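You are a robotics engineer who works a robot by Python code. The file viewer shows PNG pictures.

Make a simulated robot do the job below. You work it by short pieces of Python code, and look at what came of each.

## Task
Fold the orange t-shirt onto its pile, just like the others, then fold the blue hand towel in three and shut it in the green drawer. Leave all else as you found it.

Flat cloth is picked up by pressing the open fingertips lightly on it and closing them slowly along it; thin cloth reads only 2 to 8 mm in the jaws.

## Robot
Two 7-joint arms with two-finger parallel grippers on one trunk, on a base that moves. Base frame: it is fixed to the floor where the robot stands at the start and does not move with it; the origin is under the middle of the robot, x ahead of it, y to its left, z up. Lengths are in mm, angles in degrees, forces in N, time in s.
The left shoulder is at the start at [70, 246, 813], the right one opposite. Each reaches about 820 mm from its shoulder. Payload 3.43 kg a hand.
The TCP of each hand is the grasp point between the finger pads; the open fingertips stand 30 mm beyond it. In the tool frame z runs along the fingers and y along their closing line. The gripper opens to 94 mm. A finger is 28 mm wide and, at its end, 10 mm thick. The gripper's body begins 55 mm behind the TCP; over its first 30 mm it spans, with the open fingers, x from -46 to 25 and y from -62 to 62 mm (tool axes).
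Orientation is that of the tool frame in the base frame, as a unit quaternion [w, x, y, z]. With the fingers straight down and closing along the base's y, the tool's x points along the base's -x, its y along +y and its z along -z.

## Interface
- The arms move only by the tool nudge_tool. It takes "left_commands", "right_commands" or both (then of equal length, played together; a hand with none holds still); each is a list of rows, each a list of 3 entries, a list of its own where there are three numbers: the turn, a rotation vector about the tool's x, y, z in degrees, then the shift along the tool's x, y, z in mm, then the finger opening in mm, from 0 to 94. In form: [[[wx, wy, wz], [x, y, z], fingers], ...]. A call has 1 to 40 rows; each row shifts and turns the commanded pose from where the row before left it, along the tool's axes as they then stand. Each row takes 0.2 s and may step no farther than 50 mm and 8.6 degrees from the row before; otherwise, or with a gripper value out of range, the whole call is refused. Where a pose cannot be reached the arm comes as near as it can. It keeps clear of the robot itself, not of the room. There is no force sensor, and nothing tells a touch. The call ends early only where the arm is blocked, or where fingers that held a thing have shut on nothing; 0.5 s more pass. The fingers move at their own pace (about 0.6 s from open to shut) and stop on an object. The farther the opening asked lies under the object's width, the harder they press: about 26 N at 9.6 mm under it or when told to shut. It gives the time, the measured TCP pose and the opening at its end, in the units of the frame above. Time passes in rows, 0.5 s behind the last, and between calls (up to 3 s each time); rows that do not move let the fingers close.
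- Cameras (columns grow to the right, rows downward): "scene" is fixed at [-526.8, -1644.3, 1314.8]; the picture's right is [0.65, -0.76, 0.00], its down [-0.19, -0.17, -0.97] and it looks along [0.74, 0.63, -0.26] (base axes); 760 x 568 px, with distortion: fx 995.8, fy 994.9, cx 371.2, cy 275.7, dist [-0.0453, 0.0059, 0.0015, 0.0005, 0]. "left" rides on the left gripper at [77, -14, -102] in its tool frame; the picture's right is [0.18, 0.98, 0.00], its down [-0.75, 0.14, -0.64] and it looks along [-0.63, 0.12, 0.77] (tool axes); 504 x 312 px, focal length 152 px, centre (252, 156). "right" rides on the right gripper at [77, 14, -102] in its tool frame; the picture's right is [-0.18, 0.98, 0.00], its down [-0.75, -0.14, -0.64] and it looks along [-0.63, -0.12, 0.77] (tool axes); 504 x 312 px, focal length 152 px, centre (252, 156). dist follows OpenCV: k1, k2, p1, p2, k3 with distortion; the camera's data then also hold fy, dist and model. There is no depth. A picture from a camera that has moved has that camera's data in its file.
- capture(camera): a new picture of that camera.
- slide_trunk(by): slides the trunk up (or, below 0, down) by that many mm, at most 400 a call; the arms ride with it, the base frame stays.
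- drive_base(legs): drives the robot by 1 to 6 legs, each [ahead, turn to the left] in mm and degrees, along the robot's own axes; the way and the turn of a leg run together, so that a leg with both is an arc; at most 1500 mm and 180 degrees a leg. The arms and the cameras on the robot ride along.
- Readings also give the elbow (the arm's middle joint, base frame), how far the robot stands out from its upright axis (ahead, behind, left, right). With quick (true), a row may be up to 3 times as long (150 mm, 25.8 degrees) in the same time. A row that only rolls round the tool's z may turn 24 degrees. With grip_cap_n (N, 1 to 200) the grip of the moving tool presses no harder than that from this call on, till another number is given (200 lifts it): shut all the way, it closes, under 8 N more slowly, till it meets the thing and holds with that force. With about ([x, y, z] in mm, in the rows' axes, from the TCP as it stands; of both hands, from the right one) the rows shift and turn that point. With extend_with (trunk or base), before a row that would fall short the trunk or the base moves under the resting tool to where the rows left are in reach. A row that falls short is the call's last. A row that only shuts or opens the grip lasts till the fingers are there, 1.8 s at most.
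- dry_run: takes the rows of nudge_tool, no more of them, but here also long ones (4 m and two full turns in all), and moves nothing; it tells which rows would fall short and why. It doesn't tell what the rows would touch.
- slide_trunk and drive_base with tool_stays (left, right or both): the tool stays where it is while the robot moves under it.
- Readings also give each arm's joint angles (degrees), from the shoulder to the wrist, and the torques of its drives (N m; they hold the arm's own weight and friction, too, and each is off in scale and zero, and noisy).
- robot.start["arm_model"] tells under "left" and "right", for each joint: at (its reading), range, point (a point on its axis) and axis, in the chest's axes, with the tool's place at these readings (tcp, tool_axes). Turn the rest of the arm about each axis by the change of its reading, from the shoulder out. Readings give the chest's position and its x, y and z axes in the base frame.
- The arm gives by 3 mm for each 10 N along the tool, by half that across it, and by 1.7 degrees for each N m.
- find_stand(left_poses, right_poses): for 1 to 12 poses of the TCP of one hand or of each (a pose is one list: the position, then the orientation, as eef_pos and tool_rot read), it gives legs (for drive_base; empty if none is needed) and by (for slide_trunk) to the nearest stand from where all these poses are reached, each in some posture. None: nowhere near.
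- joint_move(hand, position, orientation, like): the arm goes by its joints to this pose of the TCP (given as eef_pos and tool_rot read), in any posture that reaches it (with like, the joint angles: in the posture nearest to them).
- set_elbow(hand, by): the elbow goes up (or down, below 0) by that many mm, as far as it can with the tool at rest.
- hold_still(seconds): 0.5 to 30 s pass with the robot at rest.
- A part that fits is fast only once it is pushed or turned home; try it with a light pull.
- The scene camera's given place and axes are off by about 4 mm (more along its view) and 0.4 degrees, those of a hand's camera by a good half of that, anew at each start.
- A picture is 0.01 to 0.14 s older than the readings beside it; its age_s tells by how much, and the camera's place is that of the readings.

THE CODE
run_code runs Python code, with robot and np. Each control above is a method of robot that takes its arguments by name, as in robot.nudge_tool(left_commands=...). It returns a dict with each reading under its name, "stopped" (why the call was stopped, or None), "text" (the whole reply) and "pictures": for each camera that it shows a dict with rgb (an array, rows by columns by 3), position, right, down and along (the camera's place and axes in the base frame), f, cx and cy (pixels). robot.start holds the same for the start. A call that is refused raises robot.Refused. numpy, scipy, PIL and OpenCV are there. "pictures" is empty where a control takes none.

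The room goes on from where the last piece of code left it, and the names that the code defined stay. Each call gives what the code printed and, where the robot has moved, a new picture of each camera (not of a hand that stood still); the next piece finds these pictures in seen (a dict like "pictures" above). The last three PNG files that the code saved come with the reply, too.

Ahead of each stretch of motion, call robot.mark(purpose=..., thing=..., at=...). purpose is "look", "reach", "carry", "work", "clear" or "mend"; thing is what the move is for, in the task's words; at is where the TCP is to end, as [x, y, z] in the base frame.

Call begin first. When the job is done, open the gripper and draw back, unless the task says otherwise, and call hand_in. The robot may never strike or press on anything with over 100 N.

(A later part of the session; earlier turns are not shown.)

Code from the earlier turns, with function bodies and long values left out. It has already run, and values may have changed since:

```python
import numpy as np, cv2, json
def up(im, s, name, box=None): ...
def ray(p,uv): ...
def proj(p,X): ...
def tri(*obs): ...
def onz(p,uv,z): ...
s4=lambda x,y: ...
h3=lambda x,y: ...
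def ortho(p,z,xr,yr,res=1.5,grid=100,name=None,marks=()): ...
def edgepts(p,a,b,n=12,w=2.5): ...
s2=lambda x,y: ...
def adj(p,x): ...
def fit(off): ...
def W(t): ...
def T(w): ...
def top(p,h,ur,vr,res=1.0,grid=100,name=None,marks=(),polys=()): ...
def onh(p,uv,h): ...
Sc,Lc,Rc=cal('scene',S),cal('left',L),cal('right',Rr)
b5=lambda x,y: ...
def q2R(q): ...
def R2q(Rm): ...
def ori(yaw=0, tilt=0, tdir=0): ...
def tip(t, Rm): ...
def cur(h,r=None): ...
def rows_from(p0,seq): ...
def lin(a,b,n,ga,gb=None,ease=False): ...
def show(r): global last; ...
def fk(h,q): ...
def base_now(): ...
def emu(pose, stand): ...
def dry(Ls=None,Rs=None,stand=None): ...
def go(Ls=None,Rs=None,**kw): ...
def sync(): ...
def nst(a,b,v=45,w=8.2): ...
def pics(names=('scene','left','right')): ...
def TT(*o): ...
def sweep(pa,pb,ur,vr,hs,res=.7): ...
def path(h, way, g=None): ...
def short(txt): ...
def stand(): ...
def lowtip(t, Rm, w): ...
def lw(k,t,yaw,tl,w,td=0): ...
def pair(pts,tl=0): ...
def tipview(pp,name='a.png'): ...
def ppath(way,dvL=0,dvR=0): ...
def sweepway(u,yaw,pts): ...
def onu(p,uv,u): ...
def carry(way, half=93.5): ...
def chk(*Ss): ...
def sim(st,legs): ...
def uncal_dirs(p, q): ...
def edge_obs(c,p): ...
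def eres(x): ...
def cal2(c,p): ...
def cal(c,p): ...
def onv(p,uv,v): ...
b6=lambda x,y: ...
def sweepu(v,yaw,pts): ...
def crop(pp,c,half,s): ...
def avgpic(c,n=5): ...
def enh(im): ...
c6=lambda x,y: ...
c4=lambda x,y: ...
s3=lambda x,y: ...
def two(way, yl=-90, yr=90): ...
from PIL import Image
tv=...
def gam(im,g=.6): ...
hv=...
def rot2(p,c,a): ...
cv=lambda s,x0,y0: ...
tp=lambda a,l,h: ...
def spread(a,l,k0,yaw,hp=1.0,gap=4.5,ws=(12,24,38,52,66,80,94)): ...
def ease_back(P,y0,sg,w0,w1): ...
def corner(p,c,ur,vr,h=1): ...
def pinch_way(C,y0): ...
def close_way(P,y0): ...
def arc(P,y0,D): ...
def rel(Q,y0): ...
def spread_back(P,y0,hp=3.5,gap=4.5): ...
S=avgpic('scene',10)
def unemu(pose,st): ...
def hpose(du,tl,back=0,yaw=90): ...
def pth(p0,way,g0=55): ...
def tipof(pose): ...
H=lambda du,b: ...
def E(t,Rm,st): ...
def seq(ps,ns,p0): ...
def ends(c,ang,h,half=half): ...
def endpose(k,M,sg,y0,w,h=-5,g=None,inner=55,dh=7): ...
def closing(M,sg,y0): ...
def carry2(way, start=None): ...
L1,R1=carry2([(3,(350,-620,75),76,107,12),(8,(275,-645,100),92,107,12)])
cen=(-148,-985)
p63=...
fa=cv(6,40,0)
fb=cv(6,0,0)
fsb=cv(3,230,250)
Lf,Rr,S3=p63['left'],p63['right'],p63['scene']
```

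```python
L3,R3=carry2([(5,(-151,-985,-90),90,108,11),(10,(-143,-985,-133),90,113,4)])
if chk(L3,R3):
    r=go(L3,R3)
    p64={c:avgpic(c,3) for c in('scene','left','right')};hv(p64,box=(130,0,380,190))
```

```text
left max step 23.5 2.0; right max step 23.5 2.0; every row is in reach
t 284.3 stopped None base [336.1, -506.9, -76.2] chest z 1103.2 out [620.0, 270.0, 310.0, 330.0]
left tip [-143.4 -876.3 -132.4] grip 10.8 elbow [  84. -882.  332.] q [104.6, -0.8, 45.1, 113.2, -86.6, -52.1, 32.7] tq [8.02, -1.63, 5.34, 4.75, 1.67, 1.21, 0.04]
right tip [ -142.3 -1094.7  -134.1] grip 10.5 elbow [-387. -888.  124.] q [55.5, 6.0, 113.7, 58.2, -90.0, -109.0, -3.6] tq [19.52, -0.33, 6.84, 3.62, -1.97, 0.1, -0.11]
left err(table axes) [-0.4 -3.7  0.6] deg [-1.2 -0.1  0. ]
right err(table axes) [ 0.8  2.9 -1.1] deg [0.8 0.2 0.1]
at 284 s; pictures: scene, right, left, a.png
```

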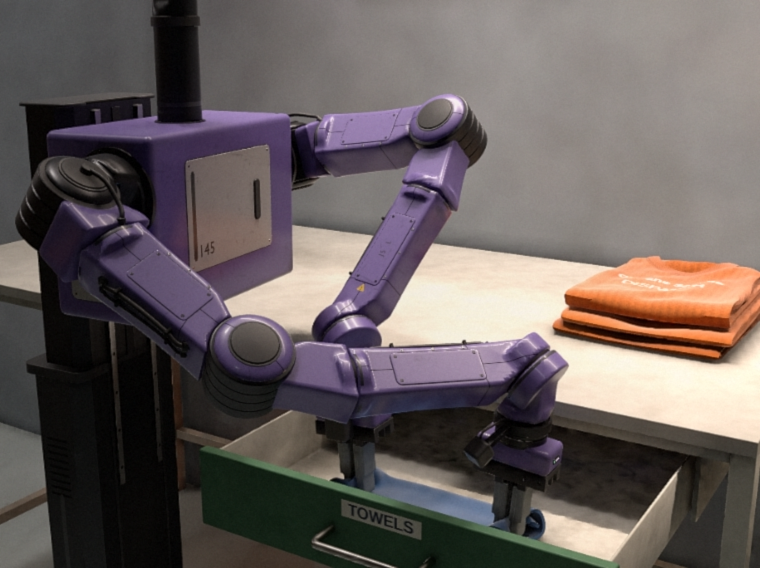

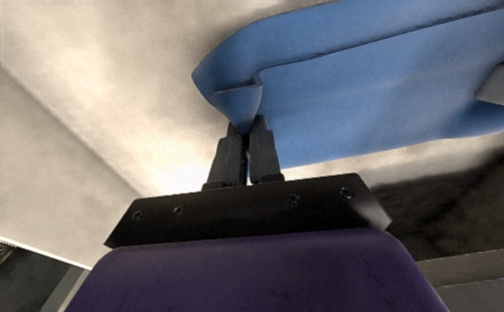

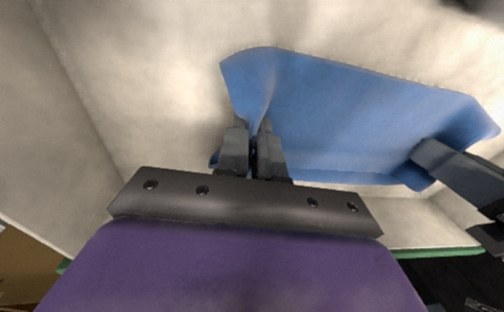

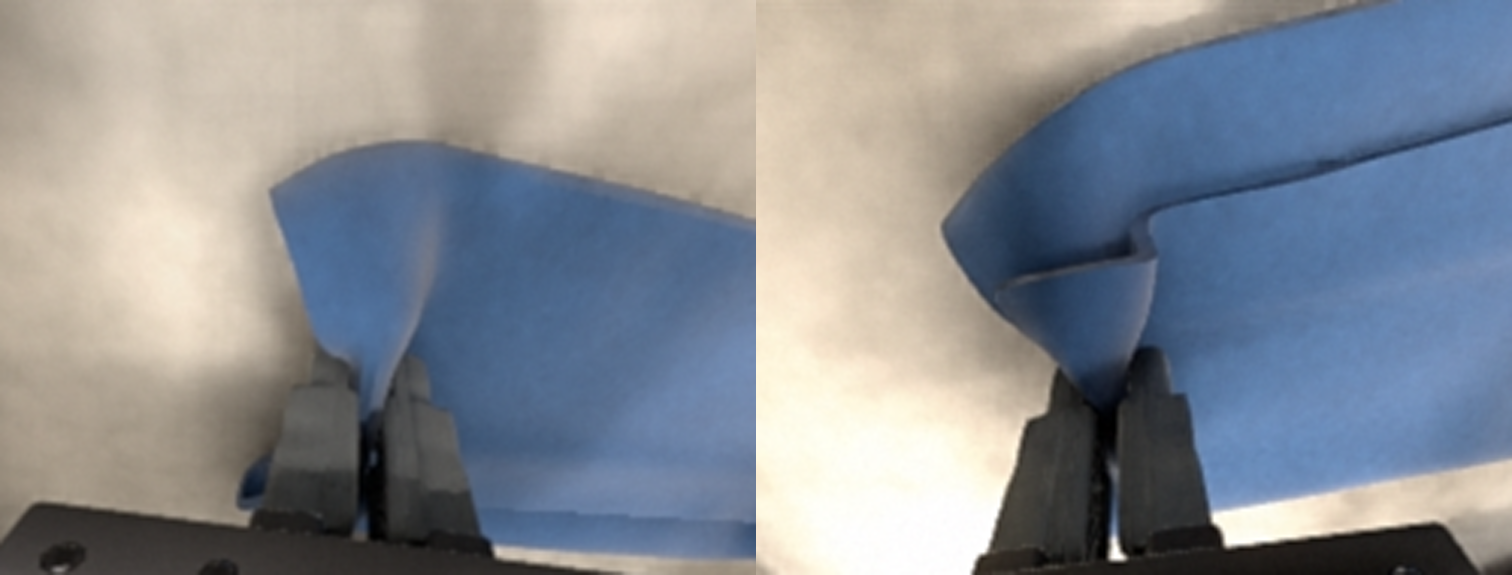

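```python
cu,cvv=-143,-985.5
def inner(k,sg,lat,h,tl,w):
    return lw(k,(cu,cvv+sg*lat,h),-180 if sg>0 else 0,tl,w,90*sg)
Ls=path('left',[(1,(cu,cvv+109,-134),ori(-180,3,-90),6),inner(5,1,95,-135,6,54)])
Rs=path('right',[(1,(cu,cvv-109,-134),ori(0,3,90),6),inner(5,-1,95,-135,6,54)])
if chk(Ls,Rs):
    robot.mark(purpose='clear',thing='blue hand towel (let go in the drawer)',at=list(map(float,Rs[-1][0])))
    r=go(Ls,Rs)
    p65={c:avgpic(c,4) for c in('scene','left','right')};hv(p65,box=(130,0,380,190));up(gam(p65['scene']['rgb'],.8),6,'b.png',(330,440,580,560))
```

```text
left max step 10.3 2.3; right max step 9.9 2.3; every row is in reach
t 285.8 stopped None base [336.1, -506.9, -76.2] chest z 1103.9 out [610.0, 270.0, 320.0, 340.0]
left tip [-143.2 -854.  -130.9] grip 54.0 elbow [ 101. -883.  318.] q [101.5, 2.7, 47.4, 110.2, -70.9, -53.6, 17.4] tq [12.75, 0.62, 5.73, 0.11, 0.27, 0.23, 0.14]
right tip [ -143.4 -1116.8  -131.6] grip 54.3 elbow [-404. -887.  121.] q [54.7, 9.3, 111.5, 65.1, -100.8, -101.6, -2.5] tq [15.31, -3.41, 6.13, 4.54, -0.24, 0.07, 0.01]
left err(table axes) [-0.1 -0.2  0.2] deg [-0.2  0.2  0.1]
right err(table axes) [-0.4  0.3 -0.5] deg [ 0.3  0.2 -0. ]
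at 286 s; pictures: scene, right, left, a.png, b.png
```

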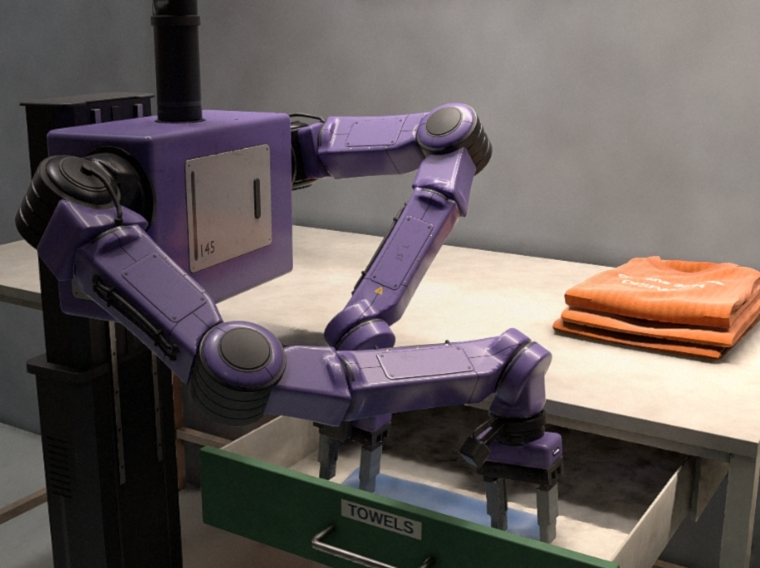

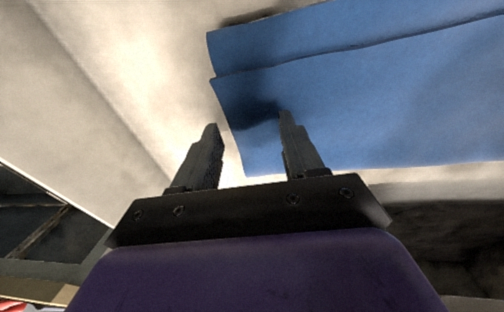

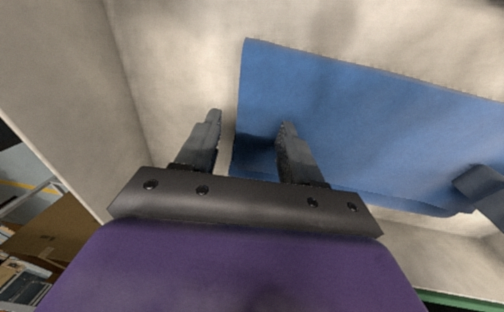

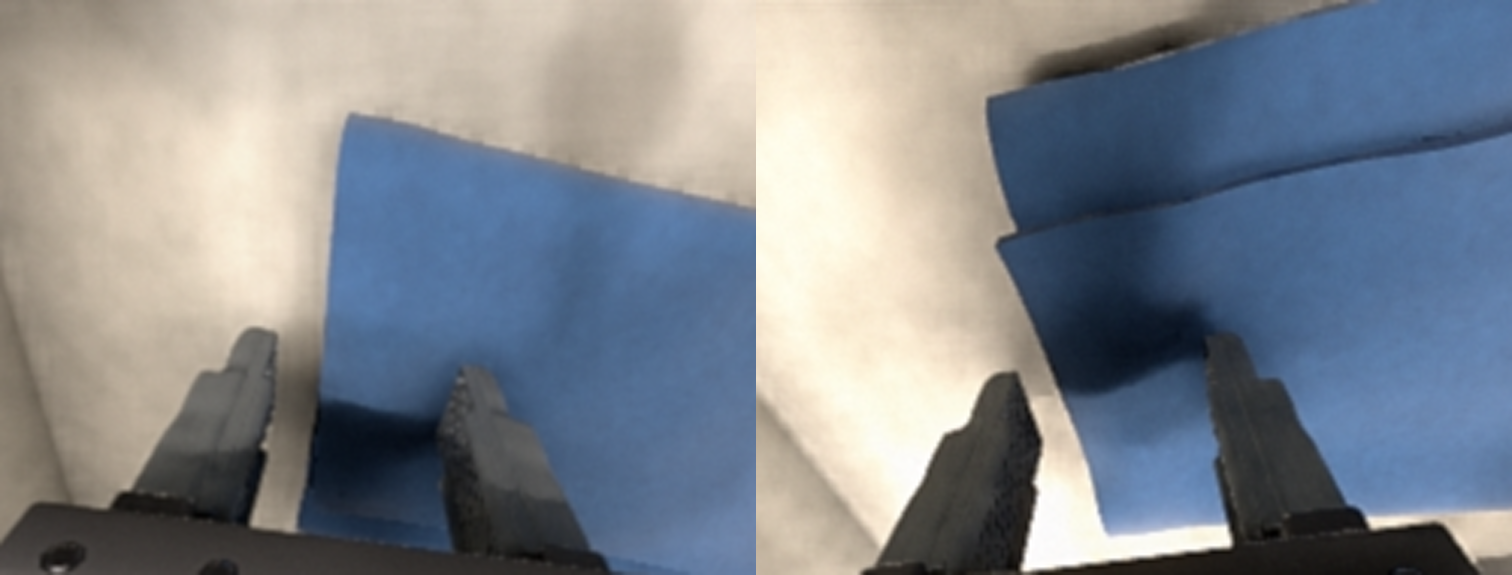

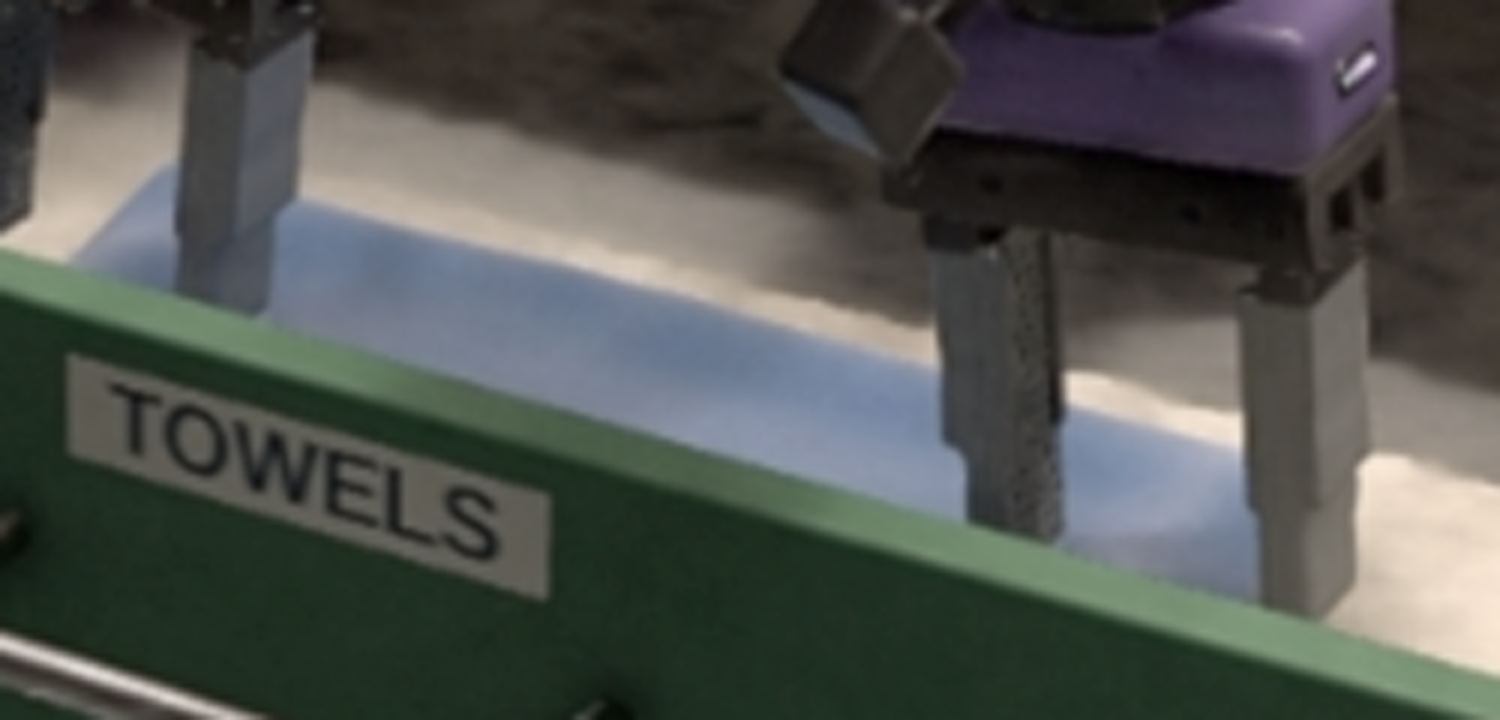

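```python
Ls=path('left',[(2,(cu,cvv+132,-100),ori(-180,4,90),54),(6,(cu+10,cvv+130,5),ori(-180,0),54)])
Rs=path('right',[(2,(cu,cvv-132,-100),ori(0,4,-90),54),(6,(cu-15,cvv-115,5),ori(-8,0),54)])
if chk(Ls,Rs):
    r=go(Ls,Rs)
    p66={c:avgpic(c,5) for c in('scene','left','right')}
    tv(p66,ur=(-290,0),vr=(-1190,-780),h=-137);up(gam(p66['scene']['rgb'],.8),6,'b.png',(330,440,580,560))
```

```text
left max step 31.9 1.0; right max step 32.7 2.2; every row is in reach
t 287.6 stopped None base [336.1, -506.9, -76.2] chest z 1103.8 out [600.0, 270.0, 360.0, 370.0]
left tip [-133.7 -855.5    5. ] grip 54.0 elbow [ 141. -846.  417.] q [121.5, 11.9, 57.8, 125.3, -58.2, -63.0, 21.2] tq [12.43, 1.58, 5.59, -1.51, 0.18, 0.16, 0.14]
right tip [ -158.4 -1100.3     4.2] grip 54.3 elbow [-430. -911.  170.] q [64.9, 14.7, 115.9, 77.6, -73.0, -127.5, 23.1] tq [16.81, -1.57, 6.6, 3.24, 0.07, -0.09, 0.07]
left err(table axes) [-0.8  0.1 -0. ] deg [-0.1 -0.1  0.1]
right err(table axes) [-0.3  0.2 -0.8] deg [0.  0.2 0.2]
at 288 s; pictures: scene, right, left, c2.png, b.png
```

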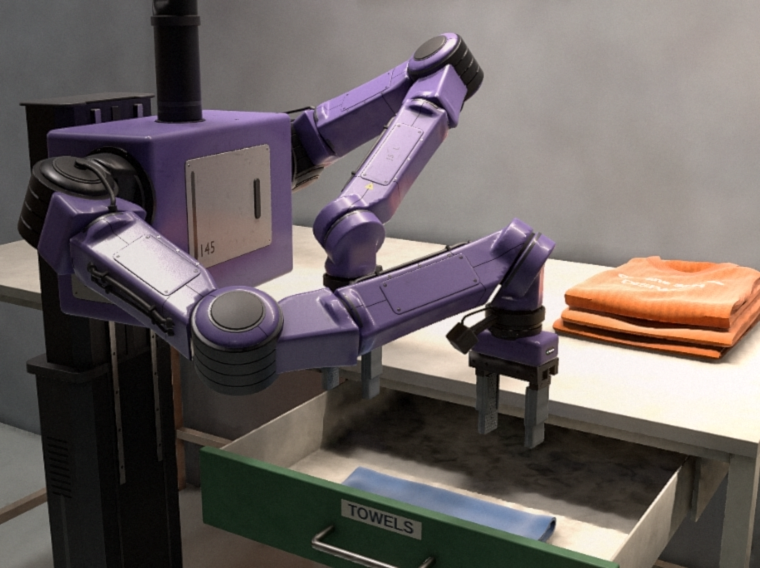

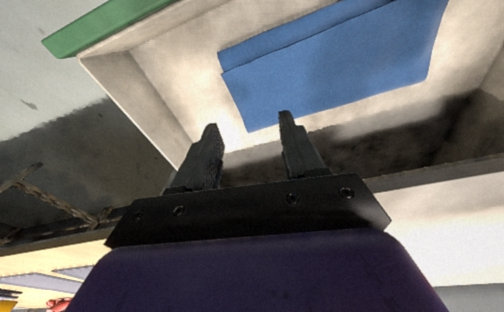

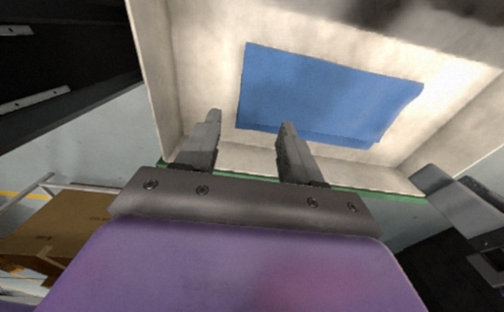

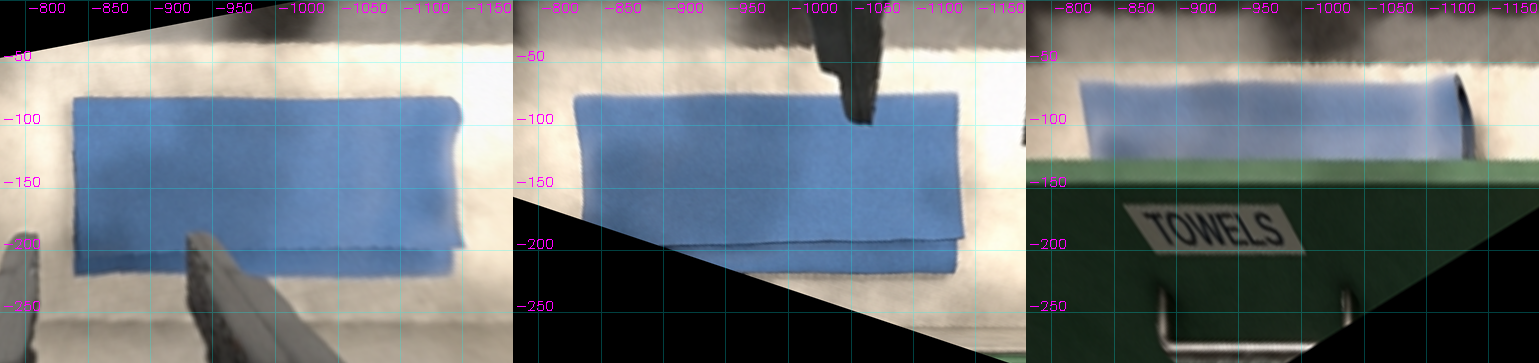

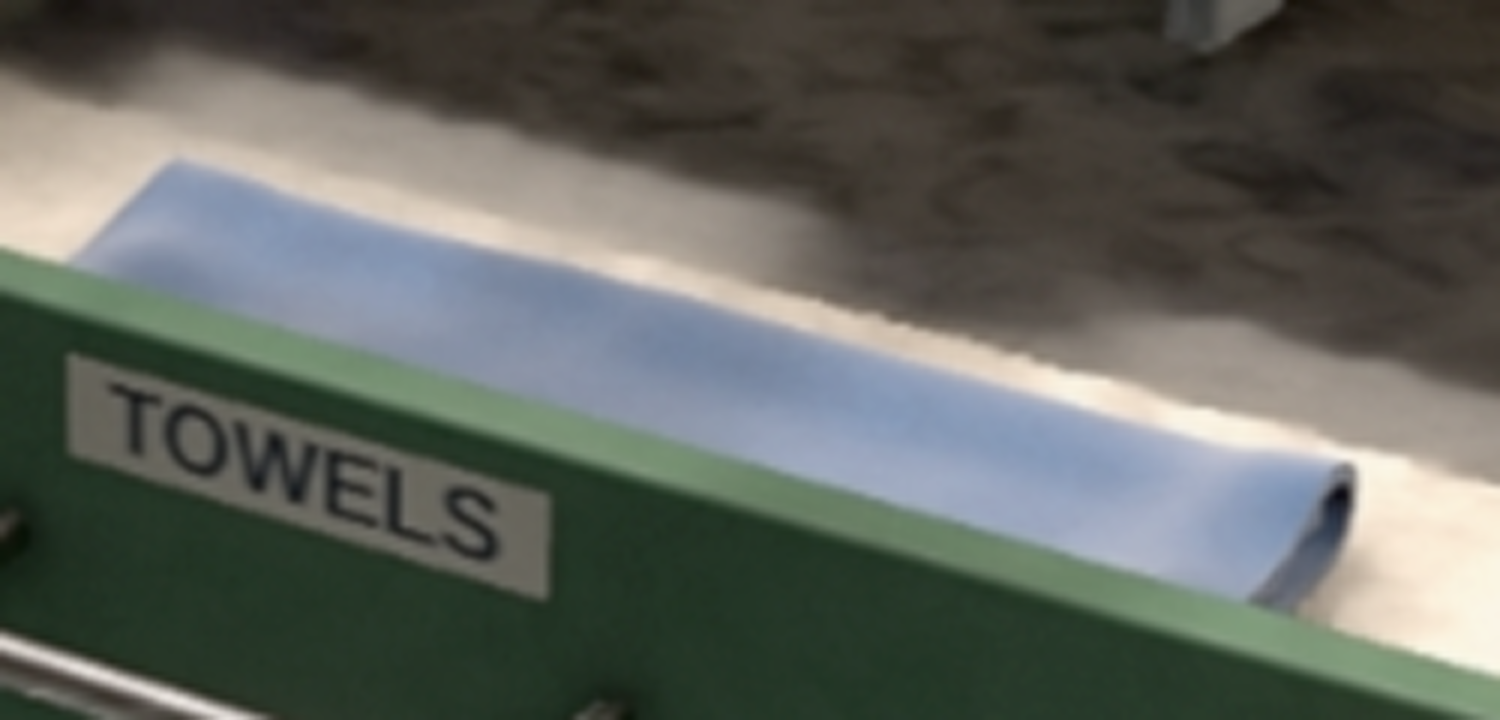

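```python
Ls=path('left',[(5,(-50,-890,75),ori(-172,0),70),(11,(90,-930,120),ori(-160,0),94),(15,(90,-930,120),ori(-160,0),94)])
Rs=path('right',[(7,(-315,-1035,18),ori(-52,20),42),(12,(-368,-1000,-40),ori(-80,42),34),(15,*H(-297,48),34)])
if chk(Ls,Rs):
    robot.mark(purpose='reach',thing='green drawer handle',at=list(map(float,hpose(-297,50,0,-90)[0])))
    r=go(Ls,Rs)
    p67={c:avgpic(c,4) for c in('right',)};up(gam(p67['right']['rgb'],.7),3,'a.png')
    print(proj(p67['right'],W(np.array([[-330,-945,-106.3],[-330,-1000,-106.3],[-330,-1050,-106.3]])))*3)
```

```text
left max step 33.6 2.0; right max step 32.0 7.1; every row is in reach
t 291.1 stopped None base [336.1, -506.9, -76.2] chest z 1103.7 out [470.0, 270.0, 550.0, 590.0]
left tip [  89.2 -929.6  120.1] grip 94.0 elbow [ 322. -697.  410.] q [143.2, 56.0, 43.6, 125.8, -40.3, -90.6, 6.7] tq [10.22, -5.55, 6.35, -2.98, 0.12, 0.22, 0.15]
right tip [-353.2 -997.   -87.5] grip 34.3 elbow [-673. -737.  203.] q [34.9, 74.8, 114.6, 103.1, -37.8, -55.9, 15.8] tq [8.41, 7.59, 7.24, 2.01, 0.67, 0.31, 0.01]
left err(table axes) [-0.8  0.4  0.1] deg [0.  0.  0.1]
right err(table axes) [-0.3 -0.  -0.7] deg [-0.  -0.4  0.1]
[[714.54384769 181.38540588]
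 [750.17719718 351.02968319]
 [771.9559834  454.71475638]]
at 291 s; pictures: scene, right, left, a.png
```

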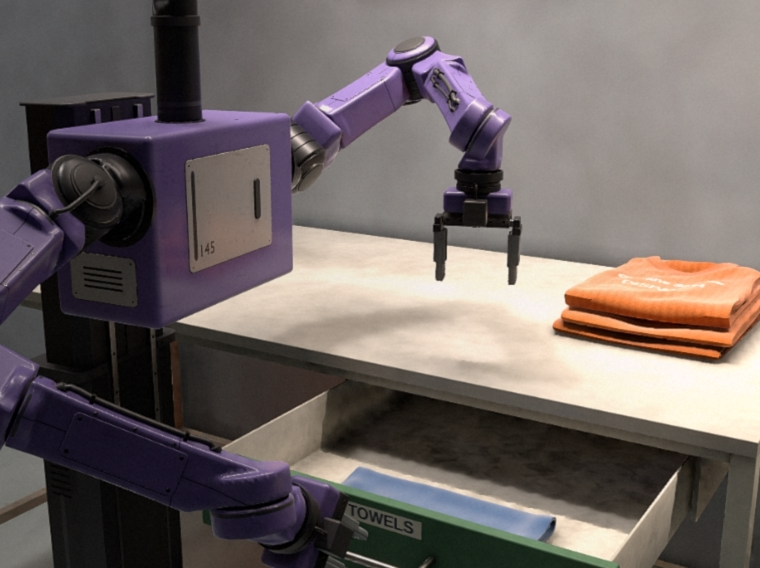

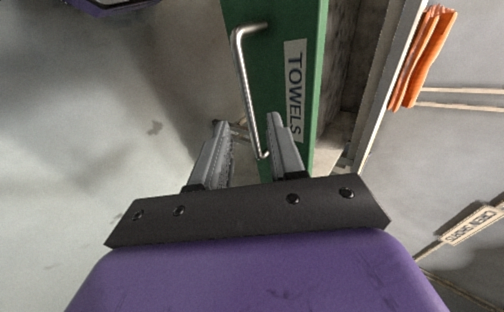

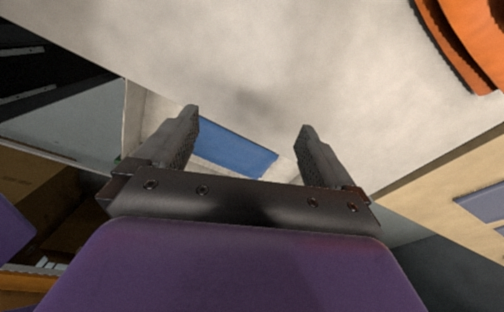

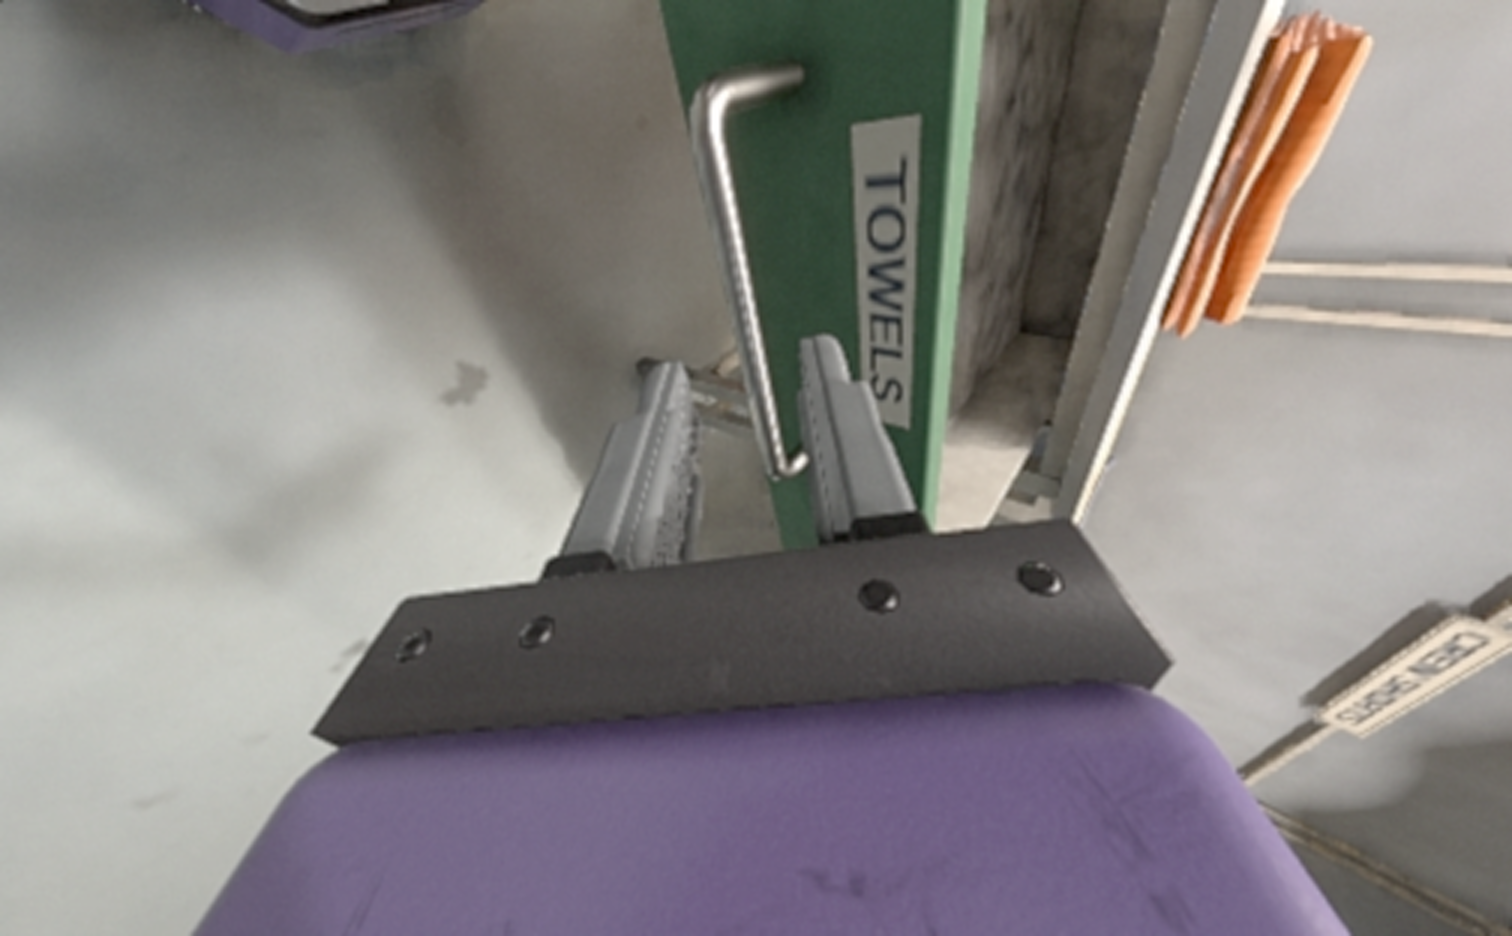

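```python
Rs=path('right',[(2,*H(-295,14),32),(4,*H(-295,0),32),(5,*H(-295,0),0),(6,*H(-295,0),0)])
if chk(None,Rs):
    r=go(None,Rs)
    if 6<r['right_grip_width']<16:
        robot.mark(purpose='work',thing='green drawer (push shut)',at=list(map(float,hpose(0,50,0,-90)[0])))
        Rs=path('right',[(2,*H(-268,0)),(10,*H(-60,0)),(13,*H(-14,0)),(16,*H(6,0))])
        if chk(None,Rs):
            r=go(None,Rs)
            p68={c:avgpic(c,5) for c in('scene','right')}
            Image.fromarray(np.hstack([cv2.resize(gam(q['rgb'],.7)[425:555,650:740].copy(),None,fx=7,fy=7,interpolation=cv2.INTER_CUBIC) for q in(S,p68['scene'])])).save('a.png')
```

```text
right max step 21.1 0.0; every row is in reach
t 293.0 stopped None base [336.1, -506.9, -76.2] chest z 1104.3 out [470.0, 270.0, 550.0, 580.0]
left tip [  89.1 -929.6  120.1] grip 94.0 elbow [ 321. -698.  411.] q [143.1, 56.0, 43.6, 125.8, -40.4, -90.5, 6.7] tq [11.14, -5.38, 6.36, -2.77, 0.1, 0.2, 0.17]
right tip [-314.6 -996.7 -119. ] grip 9.7 elbow [-655. -752.  173.] q [33.0, 67.4, 114.1, 100.7, -45.5, -51.8, 18.0] tq [9.91, 6.39, 8.09, 3.83, 0.89, 0.54, 0.15]
right err(table axes) [-0.5  0.1 -1.2] deg [ 0.  -0.3  0.3]
right max step 30.0 0.0; every row is in reach
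t 296.7 stopped None base [336.1, -506.9, -76.2] chest z 1103.8 out [500.0, 270.0, 550.0, 410.0]
left tip [  88.1 -929.6  121. ] grip 94.0 elbow [ 322. -697.  410.] q [143.2, 56.0, 43.6, 125.7, -40.3, -90.6, 6.6] tq [10.45, -4.72, 6.42, -2.6, 0.07, 0.21, 0.14]
right tip [ -20.4 -997.6 -119.5] grip 9.7 elbow [-482. -861.  102.] q [48.9, 24.8, 98.4, 88.0, -88.5, -41.0, 63.3] tq [14.3, -10.12, 9.93, 7.71, 0.97, 2.74, 0.15]
right err(table axes) [-7.  -0.6 -1.4] deg [-0.1  0.6  0.2]
at 297 s; pictures: scene, right, a.png
```

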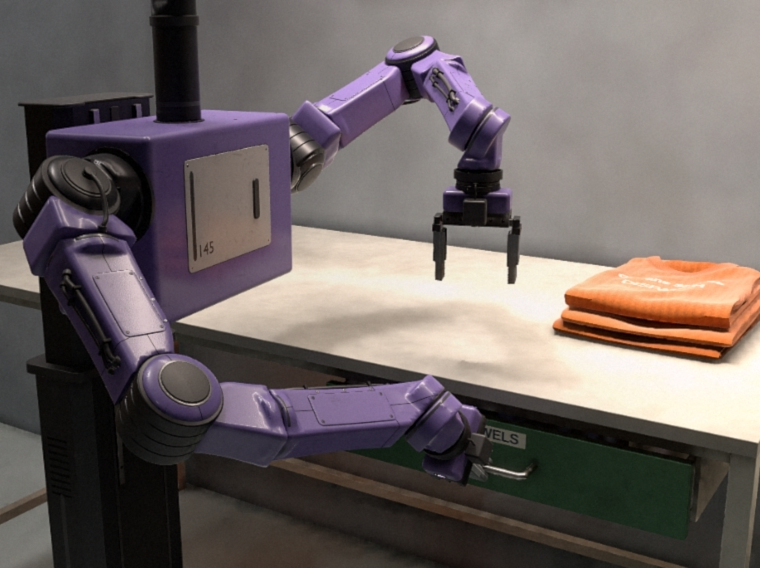

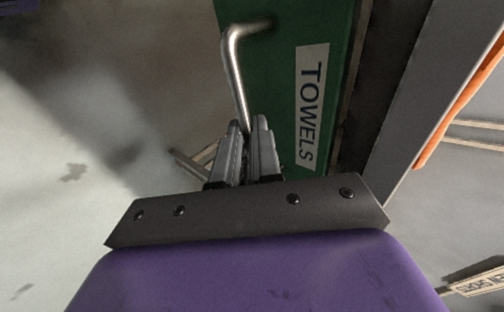

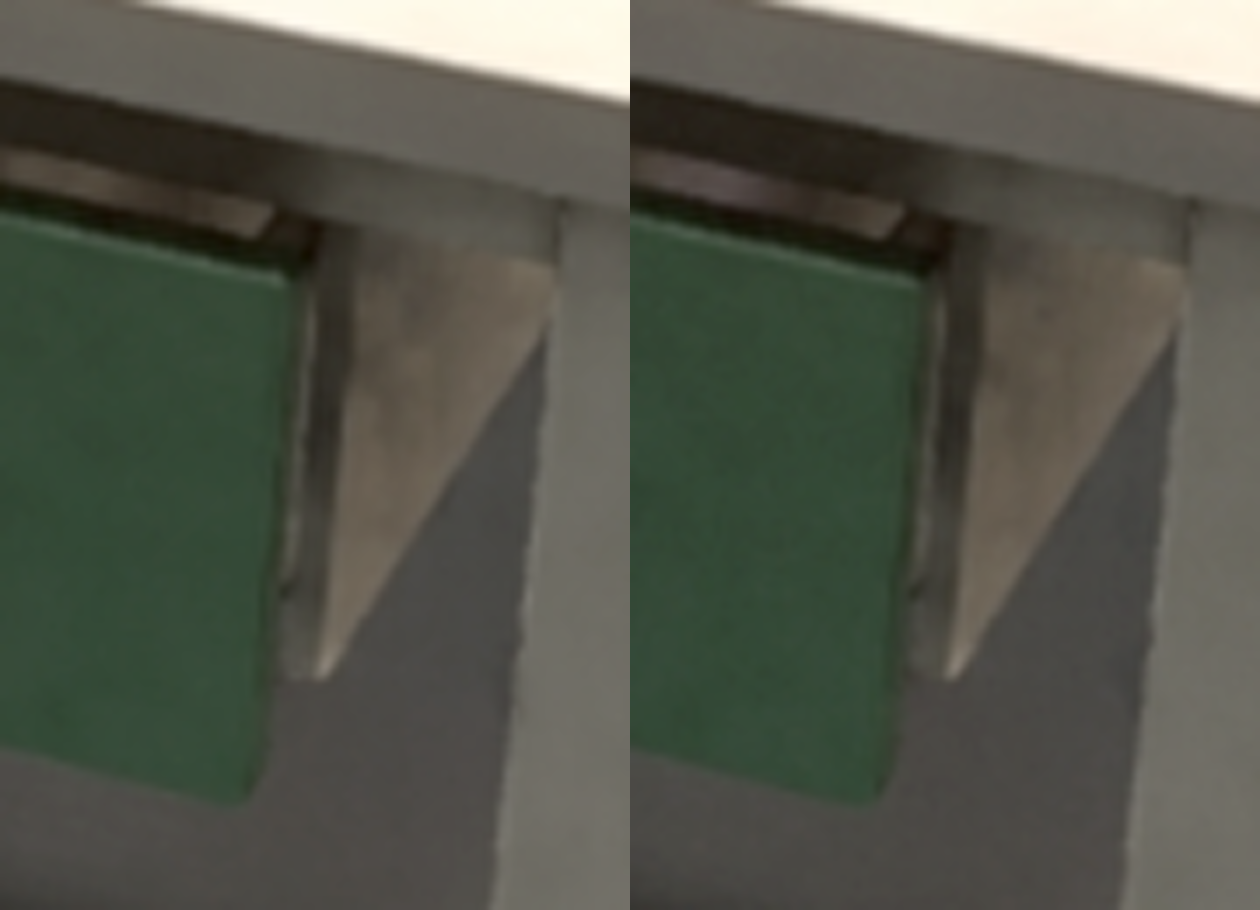

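```python
Rs=path('right',[(1,*H(1,0),14),(3,*H(-1,0),32),(6,*H(-2,60),34),(13,(-210,-975,60),ori(-86,12),94)])
if chk(None,Rs):
    robot.mark(purpose='clear',thing='green drawer handle',at=list(map(float,Rs[-1][0])))
    r=go(None,Rs)
    p69={c:avgpic(c,6) for c in('scene','left','right')}
    Image.fromarray(np.vstack([cv2.resize(gam(q['rgb'],.8)[240:560,310:760].copy(),None,fx=2,fy=2,interpolation=cv2.INTER_CUBIC) for q in(Sc,p69['scene'])])).save('a.png')
    up(p69['scene']['rgb'],7,'b.png',(545,245,760,370))
    def edge(q):
        g=q['rgb'].astype(float);m=(g[...,1]-g[...,0])[475:525,675:705].mean(0);m=(m-m[-5:].mean())/(m[:8].mean()-m[-5:].mean());return m.sum()
    print('front edge px start/now',edge(S),edge(p69['scene']))
```

```text
right max step 32.6 5.5; every row is in reach
t 299.9 stopped None base [336.1, -506.9, -76.2] chest z 1104.5 out [470.0, 270.0, 550.0, 500.0]
left tip [  89.2 -930.   120.1] grip 94.0 elbow [ 321. -698.  411.] q [143.1, 55.9, 43.5, 125.8, -40.4, -90.4, 6.6] tq [11.07, -4.76, 6.34, -2.69, 0.09, 0.25, 0.17]
right tip [-210.4 -974.9   59.7] grip 94.0 elbow [-579. -878.  266.] q [85.6, 47.2, 93.5, 120.2, -61.0, -95.5, 102.9] tq [12.72, -0.73, 7.83, -0.27, 0.12, 0.14, 0.06]
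right err(table axes) [-0.6  0.1 -0.3] deg [ 0.  -0.3  0.1]
front edge px start/now 16.166924265842344 16.125126589400246
at 300 s; pictures: scene, right, a.png, b.png
```

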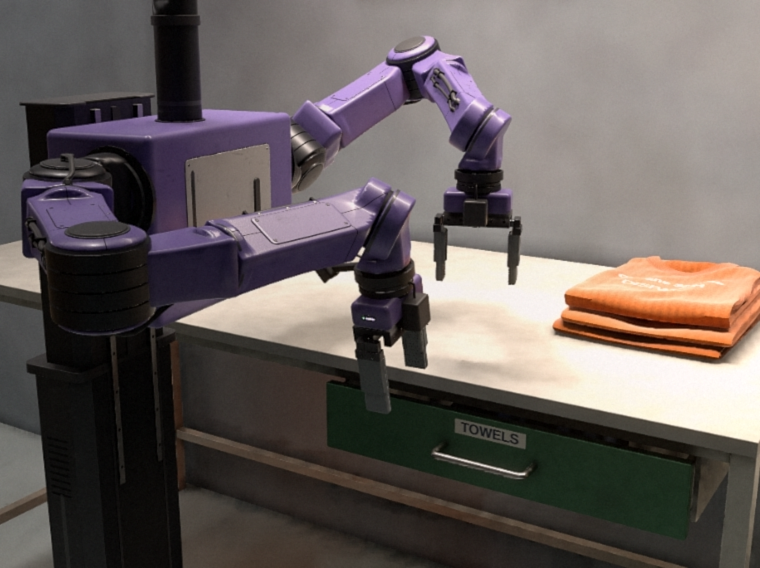

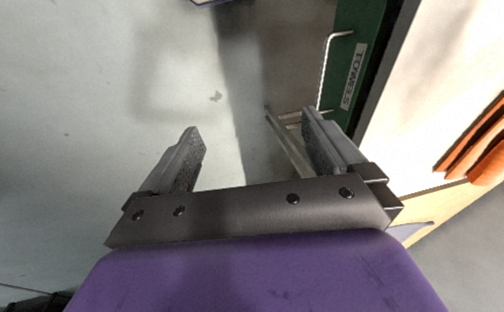

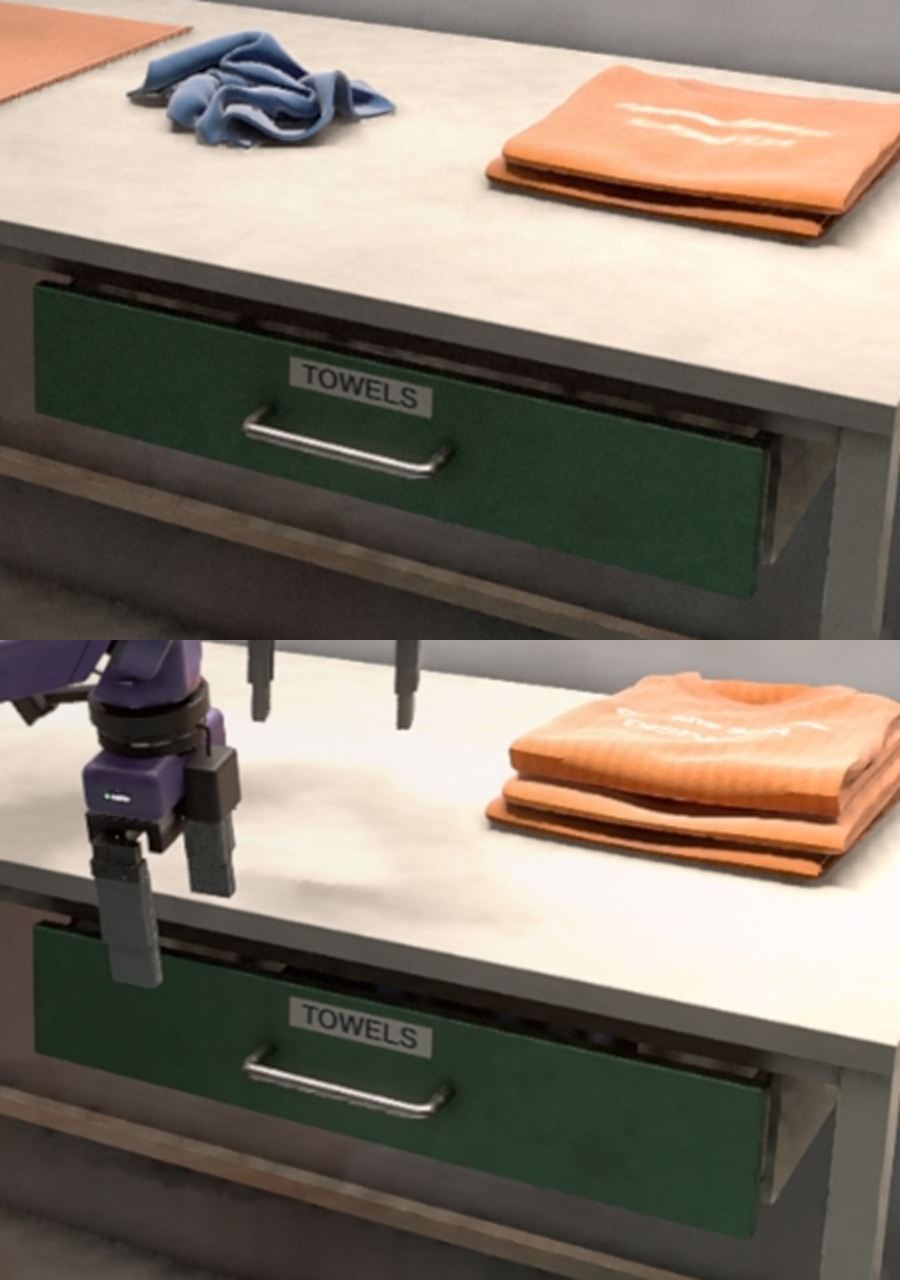

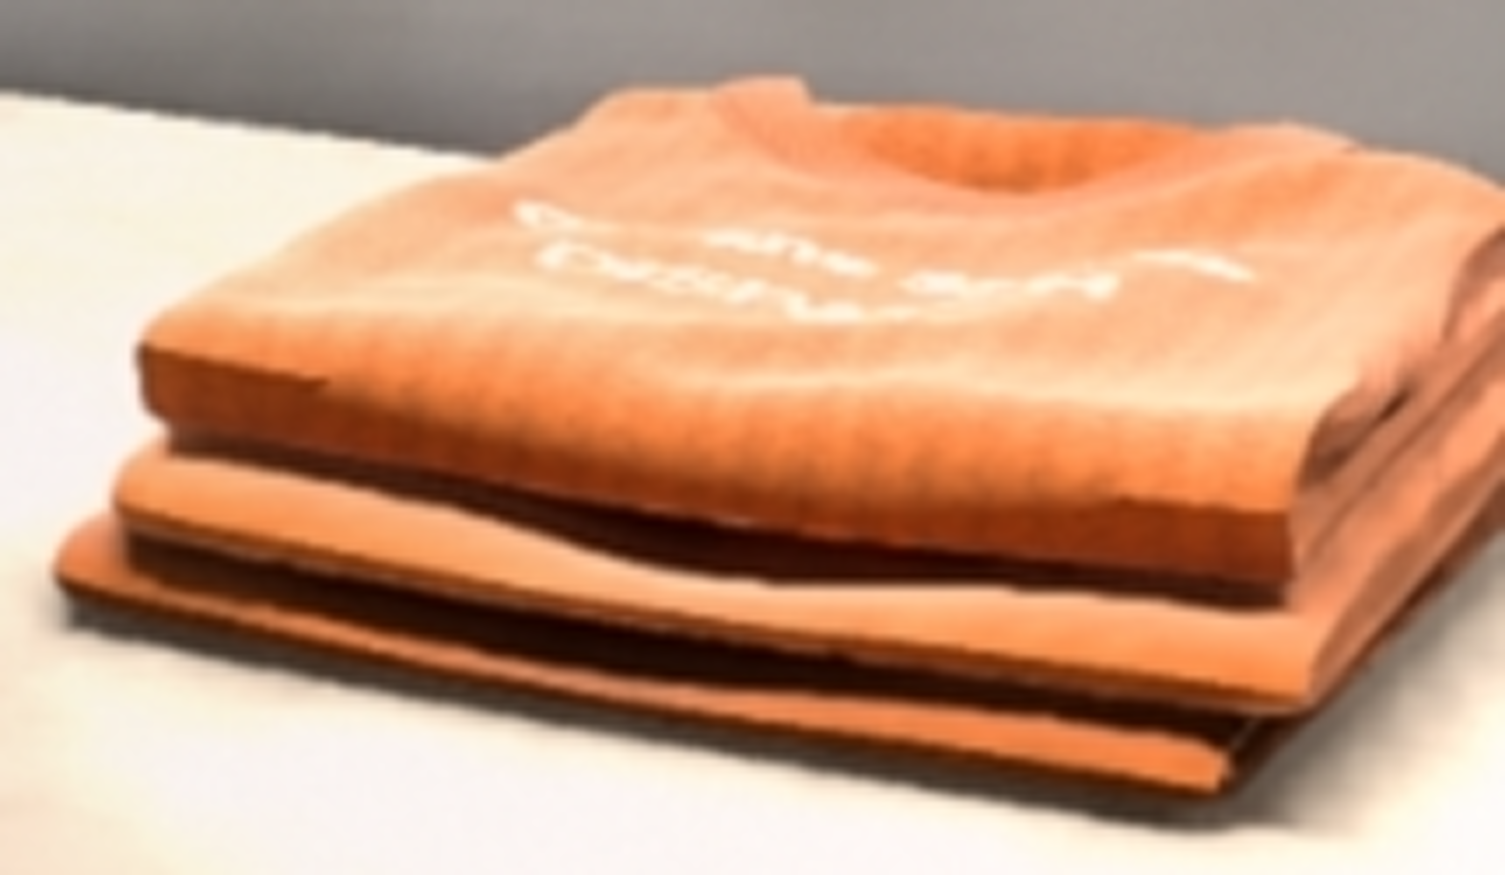

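Request:
hand_in()

```text
Handed in.
```

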